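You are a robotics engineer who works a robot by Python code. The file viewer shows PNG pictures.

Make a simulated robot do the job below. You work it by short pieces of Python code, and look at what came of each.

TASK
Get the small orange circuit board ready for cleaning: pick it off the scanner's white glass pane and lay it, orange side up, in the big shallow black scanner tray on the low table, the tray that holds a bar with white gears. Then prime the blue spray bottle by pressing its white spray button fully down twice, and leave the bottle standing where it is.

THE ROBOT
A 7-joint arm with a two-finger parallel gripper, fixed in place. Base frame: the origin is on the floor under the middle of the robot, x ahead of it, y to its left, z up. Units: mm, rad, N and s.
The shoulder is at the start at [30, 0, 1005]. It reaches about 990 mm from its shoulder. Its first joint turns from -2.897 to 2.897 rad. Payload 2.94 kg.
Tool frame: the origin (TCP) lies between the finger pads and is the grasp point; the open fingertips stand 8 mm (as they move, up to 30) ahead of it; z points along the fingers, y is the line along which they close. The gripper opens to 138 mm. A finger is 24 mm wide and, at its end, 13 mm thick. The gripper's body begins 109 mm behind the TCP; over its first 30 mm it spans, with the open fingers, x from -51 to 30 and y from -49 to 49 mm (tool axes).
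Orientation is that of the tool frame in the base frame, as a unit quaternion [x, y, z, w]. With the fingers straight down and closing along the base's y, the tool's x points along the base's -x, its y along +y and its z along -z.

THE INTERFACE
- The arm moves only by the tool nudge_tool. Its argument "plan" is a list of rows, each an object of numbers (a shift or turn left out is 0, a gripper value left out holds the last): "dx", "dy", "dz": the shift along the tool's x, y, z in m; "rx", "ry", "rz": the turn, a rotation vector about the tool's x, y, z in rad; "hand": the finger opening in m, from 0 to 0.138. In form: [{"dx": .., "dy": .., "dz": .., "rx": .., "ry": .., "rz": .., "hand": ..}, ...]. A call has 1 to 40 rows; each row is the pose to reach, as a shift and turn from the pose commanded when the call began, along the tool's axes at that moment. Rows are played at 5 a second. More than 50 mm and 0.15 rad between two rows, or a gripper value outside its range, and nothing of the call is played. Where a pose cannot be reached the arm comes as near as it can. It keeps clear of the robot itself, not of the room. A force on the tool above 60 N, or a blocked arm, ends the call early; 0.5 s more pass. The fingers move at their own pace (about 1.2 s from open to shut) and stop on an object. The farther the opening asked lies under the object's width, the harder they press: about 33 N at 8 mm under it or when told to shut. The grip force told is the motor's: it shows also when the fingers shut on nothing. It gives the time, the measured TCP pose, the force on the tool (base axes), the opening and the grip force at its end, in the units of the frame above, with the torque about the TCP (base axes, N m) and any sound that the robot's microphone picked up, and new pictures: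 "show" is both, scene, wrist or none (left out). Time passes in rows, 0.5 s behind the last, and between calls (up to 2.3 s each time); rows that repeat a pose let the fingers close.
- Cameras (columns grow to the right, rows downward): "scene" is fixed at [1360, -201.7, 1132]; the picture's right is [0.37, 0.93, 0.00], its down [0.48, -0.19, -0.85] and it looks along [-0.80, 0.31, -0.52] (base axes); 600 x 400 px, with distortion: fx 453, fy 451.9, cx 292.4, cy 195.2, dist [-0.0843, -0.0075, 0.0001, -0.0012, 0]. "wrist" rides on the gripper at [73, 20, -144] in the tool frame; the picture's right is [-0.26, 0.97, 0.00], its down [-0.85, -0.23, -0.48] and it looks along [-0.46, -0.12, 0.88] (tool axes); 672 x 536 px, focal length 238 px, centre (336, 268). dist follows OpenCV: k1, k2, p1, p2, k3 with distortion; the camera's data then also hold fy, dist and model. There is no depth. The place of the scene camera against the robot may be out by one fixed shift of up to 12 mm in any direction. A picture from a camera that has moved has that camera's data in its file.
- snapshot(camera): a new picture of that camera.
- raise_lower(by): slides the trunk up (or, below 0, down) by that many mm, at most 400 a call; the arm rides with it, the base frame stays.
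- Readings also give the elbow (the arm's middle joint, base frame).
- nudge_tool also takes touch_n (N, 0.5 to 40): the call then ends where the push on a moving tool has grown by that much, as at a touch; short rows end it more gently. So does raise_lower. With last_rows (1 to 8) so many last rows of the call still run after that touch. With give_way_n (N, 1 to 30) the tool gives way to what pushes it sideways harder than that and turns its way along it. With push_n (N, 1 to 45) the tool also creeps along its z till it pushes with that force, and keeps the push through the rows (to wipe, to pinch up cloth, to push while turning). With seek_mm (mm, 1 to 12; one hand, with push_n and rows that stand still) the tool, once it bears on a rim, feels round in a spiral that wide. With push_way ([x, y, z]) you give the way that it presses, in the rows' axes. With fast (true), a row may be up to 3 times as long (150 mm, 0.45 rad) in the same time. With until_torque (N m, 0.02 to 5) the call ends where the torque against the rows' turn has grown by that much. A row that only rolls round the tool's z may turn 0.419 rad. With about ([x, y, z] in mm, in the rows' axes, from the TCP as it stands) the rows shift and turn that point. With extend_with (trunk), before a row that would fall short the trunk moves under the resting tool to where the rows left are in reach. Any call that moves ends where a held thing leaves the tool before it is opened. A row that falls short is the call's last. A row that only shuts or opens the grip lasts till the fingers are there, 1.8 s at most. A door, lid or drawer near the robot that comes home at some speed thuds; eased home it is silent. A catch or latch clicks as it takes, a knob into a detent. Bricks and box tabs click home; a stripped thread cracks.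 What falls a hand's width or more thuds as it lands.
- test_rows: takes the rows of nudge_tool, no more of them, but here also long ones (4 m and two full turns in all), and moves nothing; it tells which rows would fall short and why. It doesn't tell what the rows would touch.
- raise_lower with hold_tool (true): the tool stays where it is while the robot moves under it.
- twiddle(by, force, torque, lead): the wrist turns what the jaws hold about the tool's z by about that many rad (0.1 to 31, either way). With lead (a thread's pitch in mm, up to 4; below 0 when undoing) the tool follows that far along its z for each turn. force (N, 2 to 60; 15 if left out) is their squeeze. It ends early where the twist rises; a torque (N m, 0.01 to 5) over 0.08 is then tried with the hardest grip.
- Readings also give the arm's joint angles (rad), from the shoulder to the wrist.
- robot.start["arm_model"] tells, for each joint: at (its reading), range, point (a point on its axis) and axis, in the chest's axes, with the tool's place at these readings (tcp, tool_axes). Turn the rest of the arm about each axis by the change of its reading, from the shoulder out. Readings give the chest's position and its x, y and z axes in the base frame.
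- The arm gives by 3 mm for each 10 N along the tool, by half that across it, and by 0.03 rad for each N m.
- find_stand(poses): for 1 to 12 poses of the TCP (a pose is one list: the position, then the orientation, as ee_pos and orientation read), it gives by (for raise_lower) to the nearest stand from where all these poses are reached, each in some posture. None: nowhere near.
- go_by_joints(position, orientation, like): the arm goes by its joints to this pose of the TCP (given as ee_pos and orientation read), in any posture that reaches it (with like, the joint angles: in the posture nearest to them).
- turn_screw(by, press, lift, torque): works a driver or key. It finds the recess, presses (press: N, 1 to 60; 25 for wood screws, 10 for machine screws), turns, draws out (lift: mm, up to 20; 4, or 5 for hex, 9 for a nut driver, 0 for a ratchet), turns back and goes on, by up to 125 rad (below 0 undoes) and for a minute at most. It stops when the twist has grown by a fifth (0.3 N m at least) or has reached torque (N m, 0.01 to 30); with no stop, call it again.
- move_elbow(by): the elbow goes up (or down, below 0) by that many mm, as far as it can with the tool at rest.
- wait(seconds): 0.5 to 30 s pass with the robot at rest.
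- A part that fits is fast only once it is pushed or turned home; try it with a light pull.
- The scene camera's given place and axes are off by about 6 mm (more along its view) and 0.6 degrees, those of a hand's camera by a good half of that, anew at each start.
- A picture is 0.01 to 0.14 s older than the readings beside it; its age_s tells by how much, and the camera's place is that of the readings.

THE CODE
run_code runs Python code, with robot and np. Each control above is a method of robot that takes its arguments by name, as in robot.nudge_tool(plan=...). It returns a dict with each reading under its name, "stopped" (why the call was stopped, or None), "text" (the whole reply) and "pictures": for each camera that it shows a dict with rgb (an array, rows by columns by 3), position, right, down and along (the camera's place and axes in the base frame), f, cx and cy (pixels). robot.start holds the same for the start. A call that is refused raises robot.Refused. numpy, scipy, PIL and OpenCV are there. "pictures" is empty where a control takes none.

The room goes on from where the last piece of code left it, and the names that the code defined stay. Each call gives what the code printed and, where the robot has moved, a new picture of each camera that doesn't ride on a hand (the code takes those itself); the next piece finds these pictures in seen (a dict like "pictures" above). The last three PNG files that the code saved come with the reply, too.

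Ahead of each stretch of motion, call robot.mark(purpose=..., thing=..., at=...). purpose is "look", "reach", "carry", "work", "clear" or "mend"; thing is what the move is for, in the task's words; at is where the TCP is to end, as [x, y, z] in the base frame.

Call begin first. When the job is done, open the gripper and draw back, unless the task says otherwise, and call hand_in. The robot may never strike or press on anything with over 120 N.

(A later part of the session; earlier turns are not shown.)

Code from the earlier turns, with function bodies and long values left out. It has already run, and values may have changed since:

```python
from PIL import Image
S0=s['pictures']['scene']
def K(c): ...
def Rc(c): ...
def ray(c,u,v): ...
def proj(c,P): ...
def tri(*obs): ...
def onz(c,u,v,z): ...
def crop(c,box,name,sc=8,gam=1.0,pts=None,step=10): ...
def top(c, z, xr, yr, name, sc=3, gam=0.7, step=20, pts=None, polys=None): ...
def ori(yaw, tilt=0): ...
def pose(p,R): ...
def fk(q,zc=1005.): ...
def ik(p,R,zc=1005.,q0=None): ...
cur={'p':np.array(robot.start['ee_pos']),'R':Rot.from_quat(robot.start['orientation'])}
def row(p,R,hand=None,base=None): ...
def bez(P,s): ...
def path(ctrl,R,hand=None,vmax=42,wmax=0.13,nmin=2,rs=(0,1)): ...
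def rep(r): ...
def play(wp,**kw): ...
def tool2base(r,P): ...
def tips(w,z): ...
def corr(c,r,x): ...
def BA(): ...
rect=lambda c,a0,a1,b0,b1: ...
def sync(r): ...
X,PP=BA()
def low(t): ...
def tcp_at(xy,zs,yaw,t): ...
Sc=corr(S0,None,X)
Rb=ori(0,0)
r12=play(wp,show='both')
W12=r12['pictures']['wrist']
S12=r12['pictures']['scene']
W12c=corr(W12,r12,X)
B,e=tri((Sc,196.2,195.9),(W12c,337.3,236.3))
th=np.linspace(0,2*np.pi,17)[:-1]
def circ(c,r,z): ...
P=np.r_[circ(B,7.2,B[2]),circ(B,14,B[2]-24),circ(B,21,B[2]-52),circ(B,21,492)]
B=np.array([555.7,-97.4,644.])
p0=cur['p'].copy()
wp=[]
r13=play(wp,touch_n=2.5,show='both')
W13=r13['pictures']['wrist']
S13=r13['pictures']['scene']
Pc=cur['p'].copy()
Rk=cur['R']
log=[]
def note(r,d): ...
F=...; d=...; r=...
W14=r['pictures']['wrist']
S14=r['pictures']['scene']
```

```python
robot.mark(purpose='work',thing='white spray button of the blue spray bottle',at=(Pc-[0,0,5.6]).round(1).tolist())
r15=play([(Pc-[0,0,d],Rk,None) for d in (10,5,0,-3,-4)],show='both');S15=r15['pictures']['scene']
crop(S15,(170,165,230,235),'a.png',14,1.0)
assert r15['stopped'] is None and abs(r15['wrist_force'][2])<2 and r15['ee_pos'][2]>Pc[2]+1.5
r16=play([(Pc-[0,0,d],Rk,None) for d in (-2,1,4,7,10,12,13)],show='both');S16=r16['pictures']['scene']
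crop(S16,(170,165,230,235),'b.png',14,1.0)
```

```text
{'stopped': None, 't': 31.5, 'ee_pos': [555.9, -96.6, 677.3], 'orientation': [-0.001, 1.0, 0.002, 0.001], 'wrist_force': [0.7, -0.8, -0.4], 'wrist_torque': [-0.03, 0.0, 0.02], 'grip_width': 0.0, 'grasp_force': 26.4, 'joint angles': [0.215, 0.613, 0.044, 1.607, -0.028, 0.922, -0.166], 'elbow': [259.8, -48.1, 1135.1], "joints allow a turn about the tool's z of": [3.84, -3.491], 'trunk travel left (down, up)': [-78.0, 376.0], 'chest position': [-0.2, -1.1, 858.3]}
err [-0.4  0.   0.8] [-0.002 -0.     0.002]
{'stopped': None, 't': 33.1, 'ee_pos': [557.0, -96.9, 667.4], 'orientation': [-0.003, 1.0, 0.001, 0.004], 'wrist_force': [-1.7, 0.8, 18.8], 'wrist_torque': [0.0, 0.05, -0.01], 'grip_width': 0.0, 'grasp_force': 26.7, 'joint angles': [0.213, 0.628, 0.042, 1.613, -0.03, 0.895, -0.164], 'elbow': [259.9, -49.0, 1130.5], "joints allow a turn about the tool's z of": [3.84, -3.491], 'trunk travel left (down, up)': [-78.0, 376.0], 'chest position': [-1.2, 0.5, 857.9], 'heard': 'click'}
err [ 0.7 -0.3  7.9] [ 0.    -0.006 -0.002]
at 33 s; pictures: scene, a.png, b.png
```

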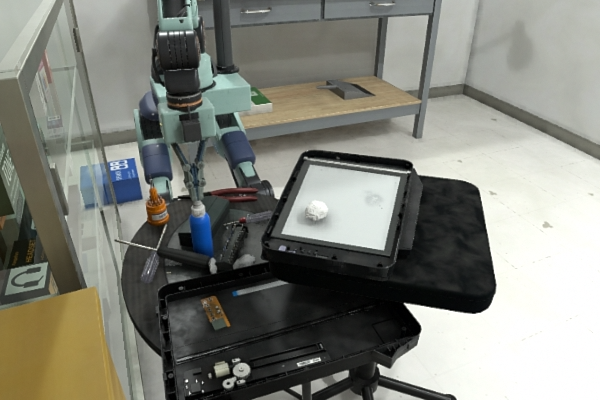

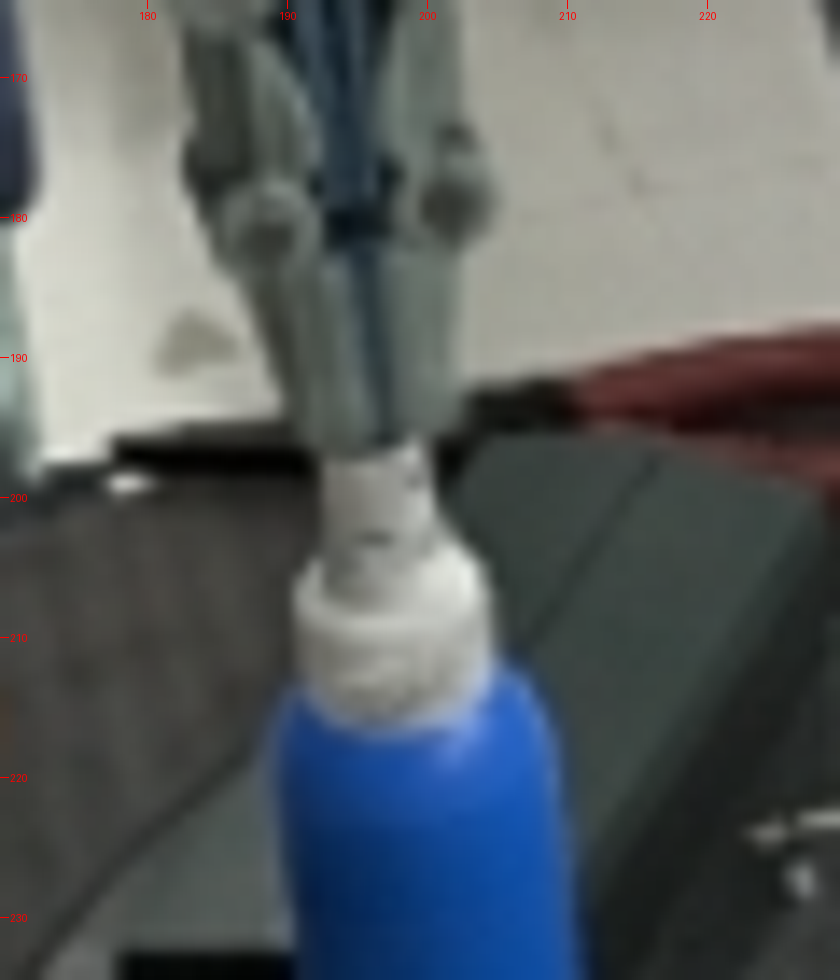

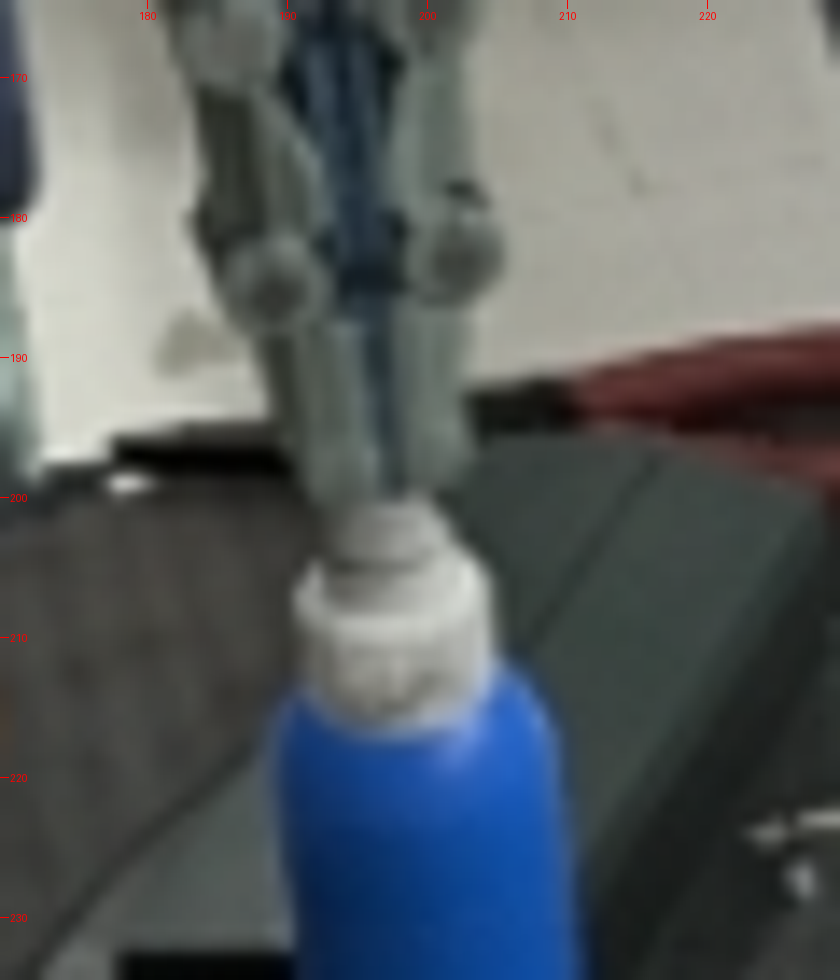

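```python
end=Pc+[-25,20,140]
robot.mark(purpose='clear',thing='blue spray bottle',at=end.round(1).tolist())
wp=[(Pc+d,Rk,h) for d,h in (([0,0,-10],0),([0,0,-4],0),([0,0,4],0),([0,0,18],0),([-2,1,42],10),([-7,5,72],38),([-14,11,101],66),([-20,16,123],94),([-24,19,136],120),([-25,20,140],138))]
r17=play(wp,show='both');S17=r17['pictures']['scene'];W17=r17['pictures']['wrist']
crop(S17,(105,140,505,400),'a.png',4,0.7,step=50)
crop(S0,(105,140,505,400),'b.png',4,0.7,step=50)
Image.fromarray(((W17['rgb']/255.)**0.8*255).astype(np.uint8)).resize((1344,1072),Image.LANCZOS).save('w.png')
```

```text
{'stopped': None, 't': 35.4, 'ee_pos': [532.3, -76.4, 812.4], 'orientation': [-0.001, 1.0, 0.0, -0.002], 'wrist_force': [0.1, -0.1, 0.4], 'wrist_torque': [-0.01, -0.01, 0.0], 'grip_width': 138.1, 'grasp_force': 0.0, 'joint angles': [0.187, 0.393, 0.049, 1.543, -0.021, 1.21, -0.136], 'elbow': [197.5, -31.5, 1174.9], "joints allow a turn about the tool's z of": [3.84, -3.665], 'trunk travel left (down, up)': [-78.0, 376.0], 'chest position': [0.4, 0.3, 857.1]}
err [ 1.   0.2 -0.1] [0.002 0.006 0.002]
at 35 s; pictures: scene, a.png, b.png, w.png
```

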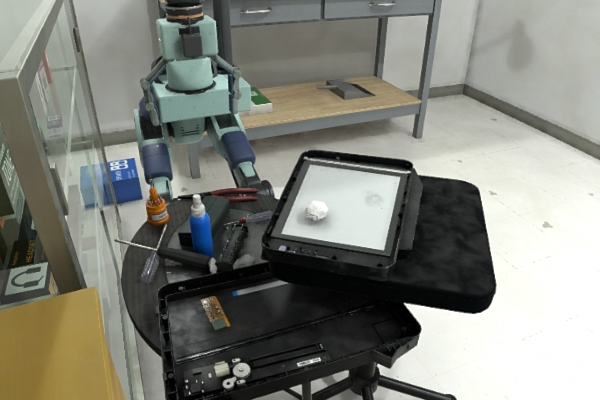

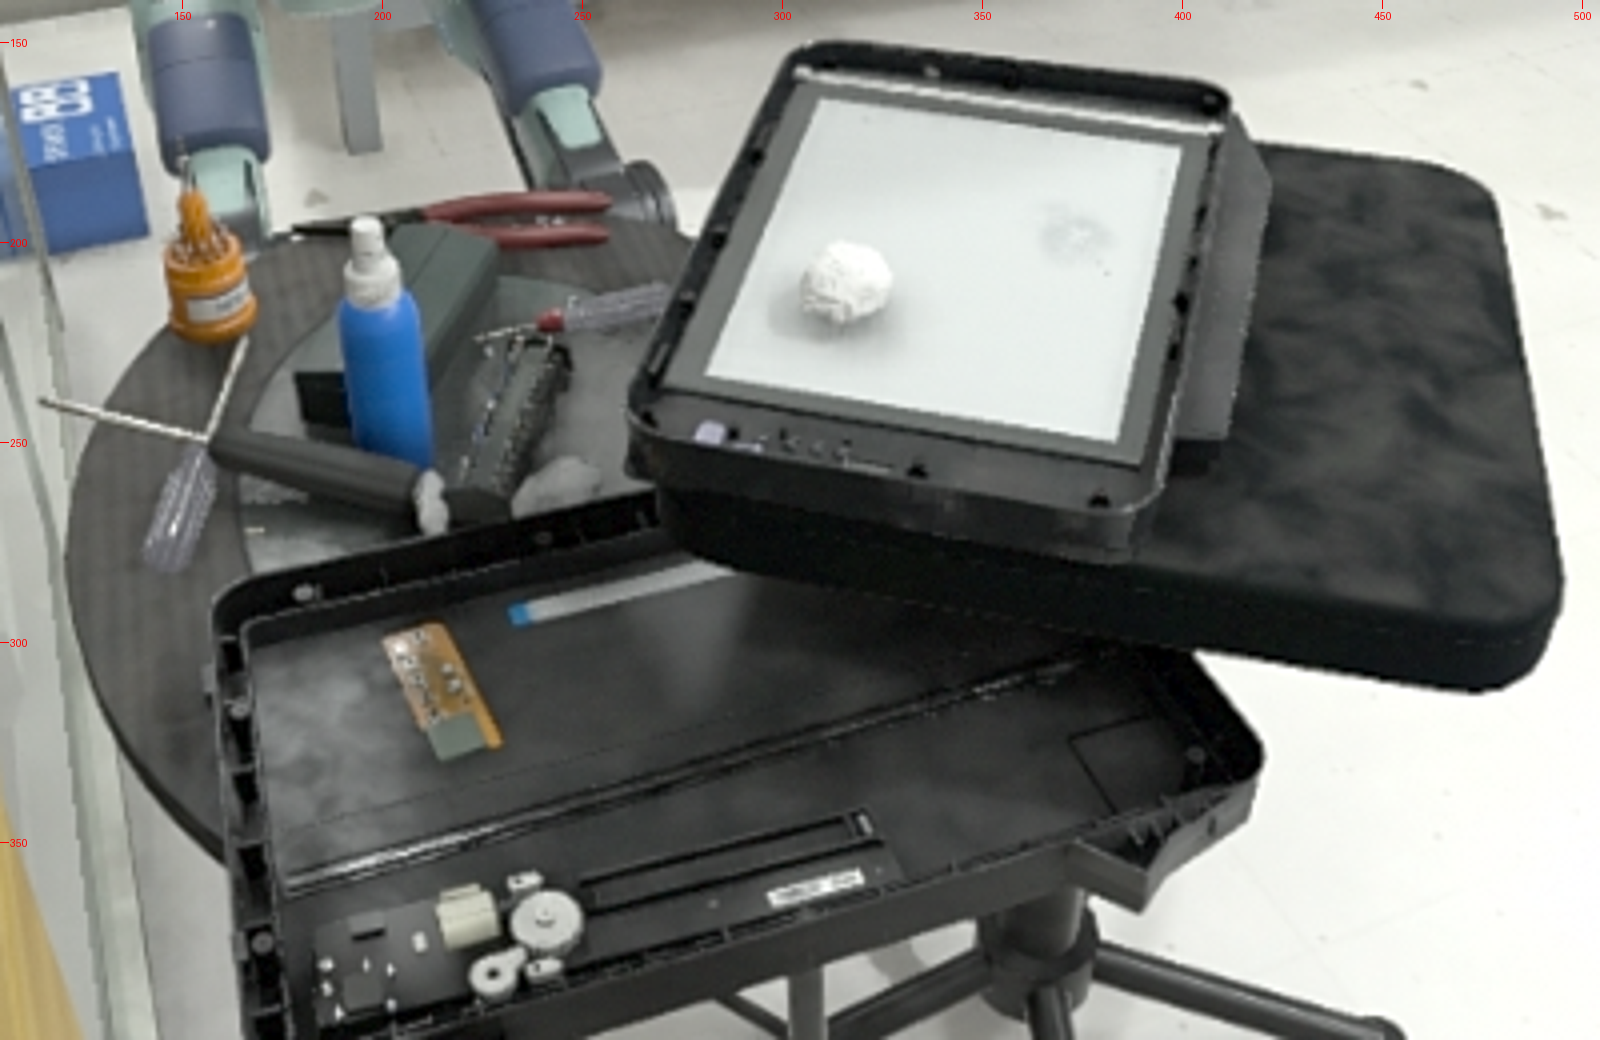

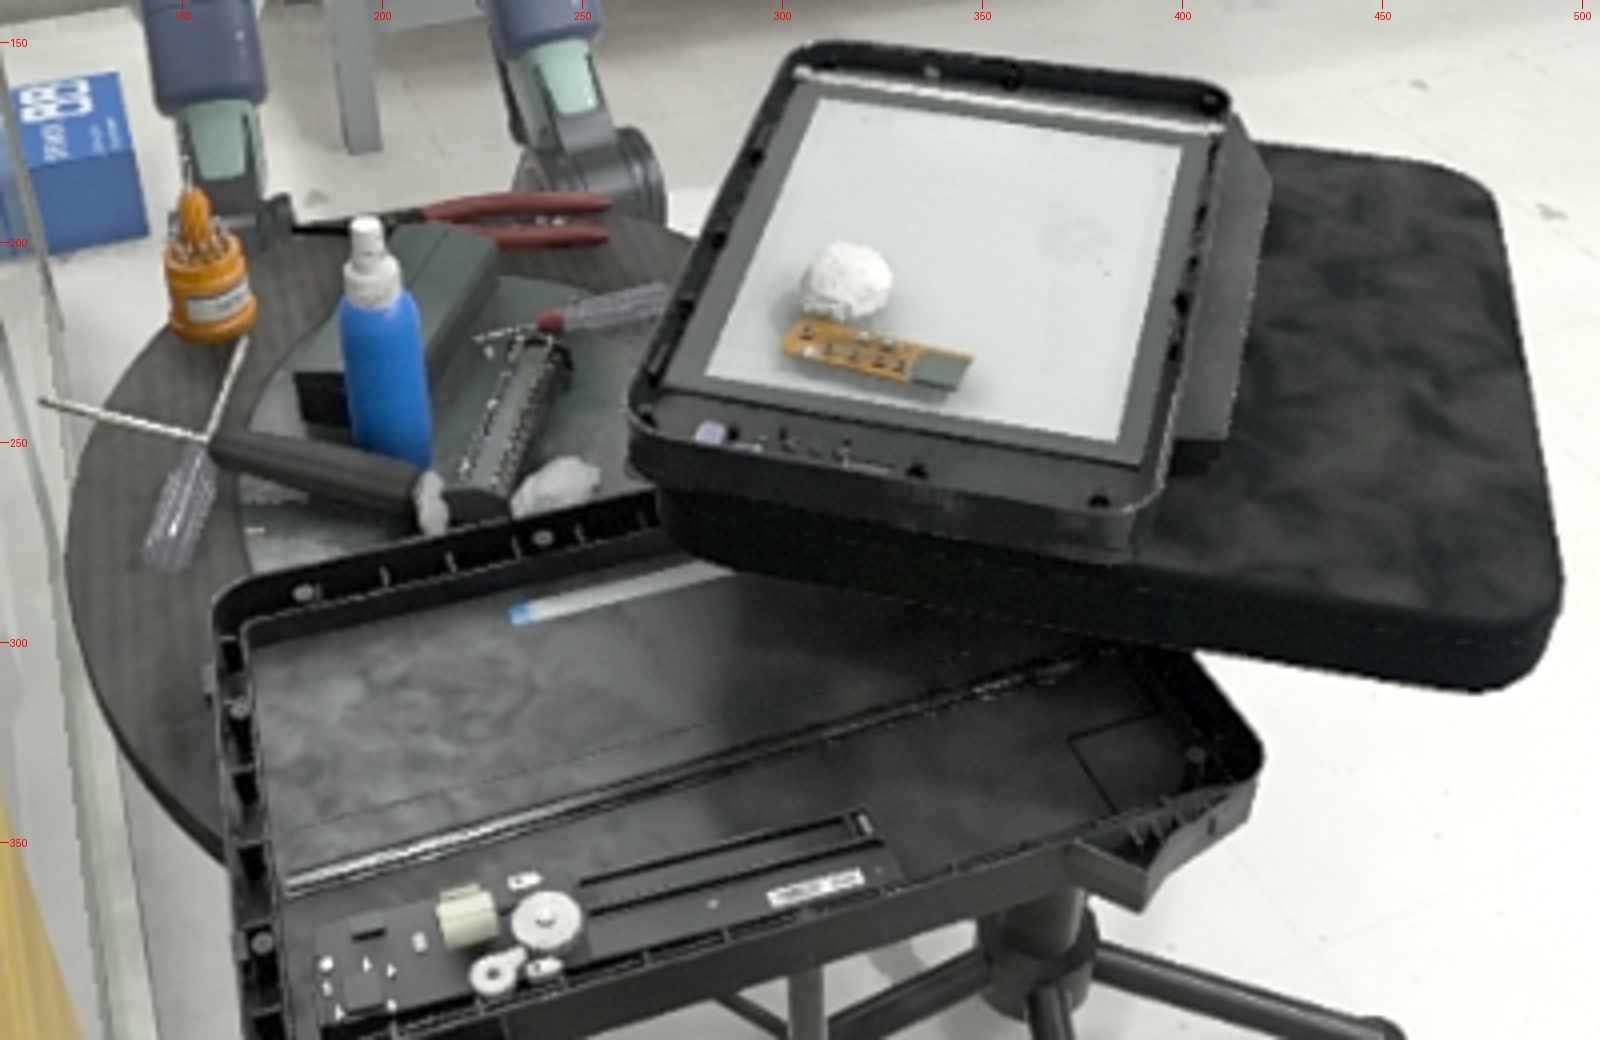

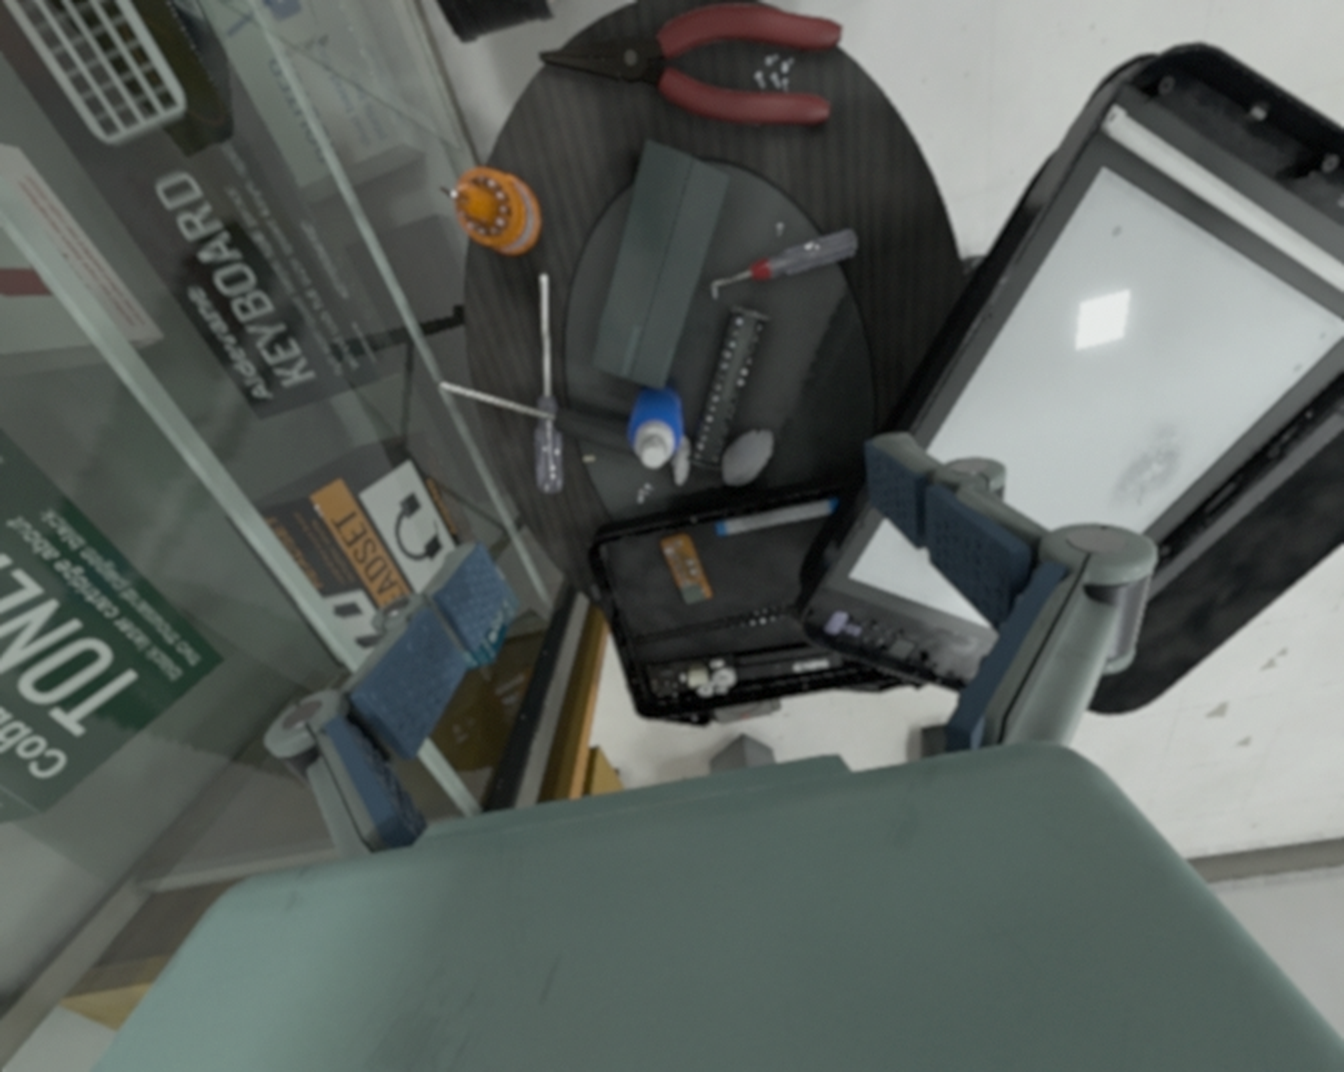

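Request:
hand_in()

```text
Handed in.
```

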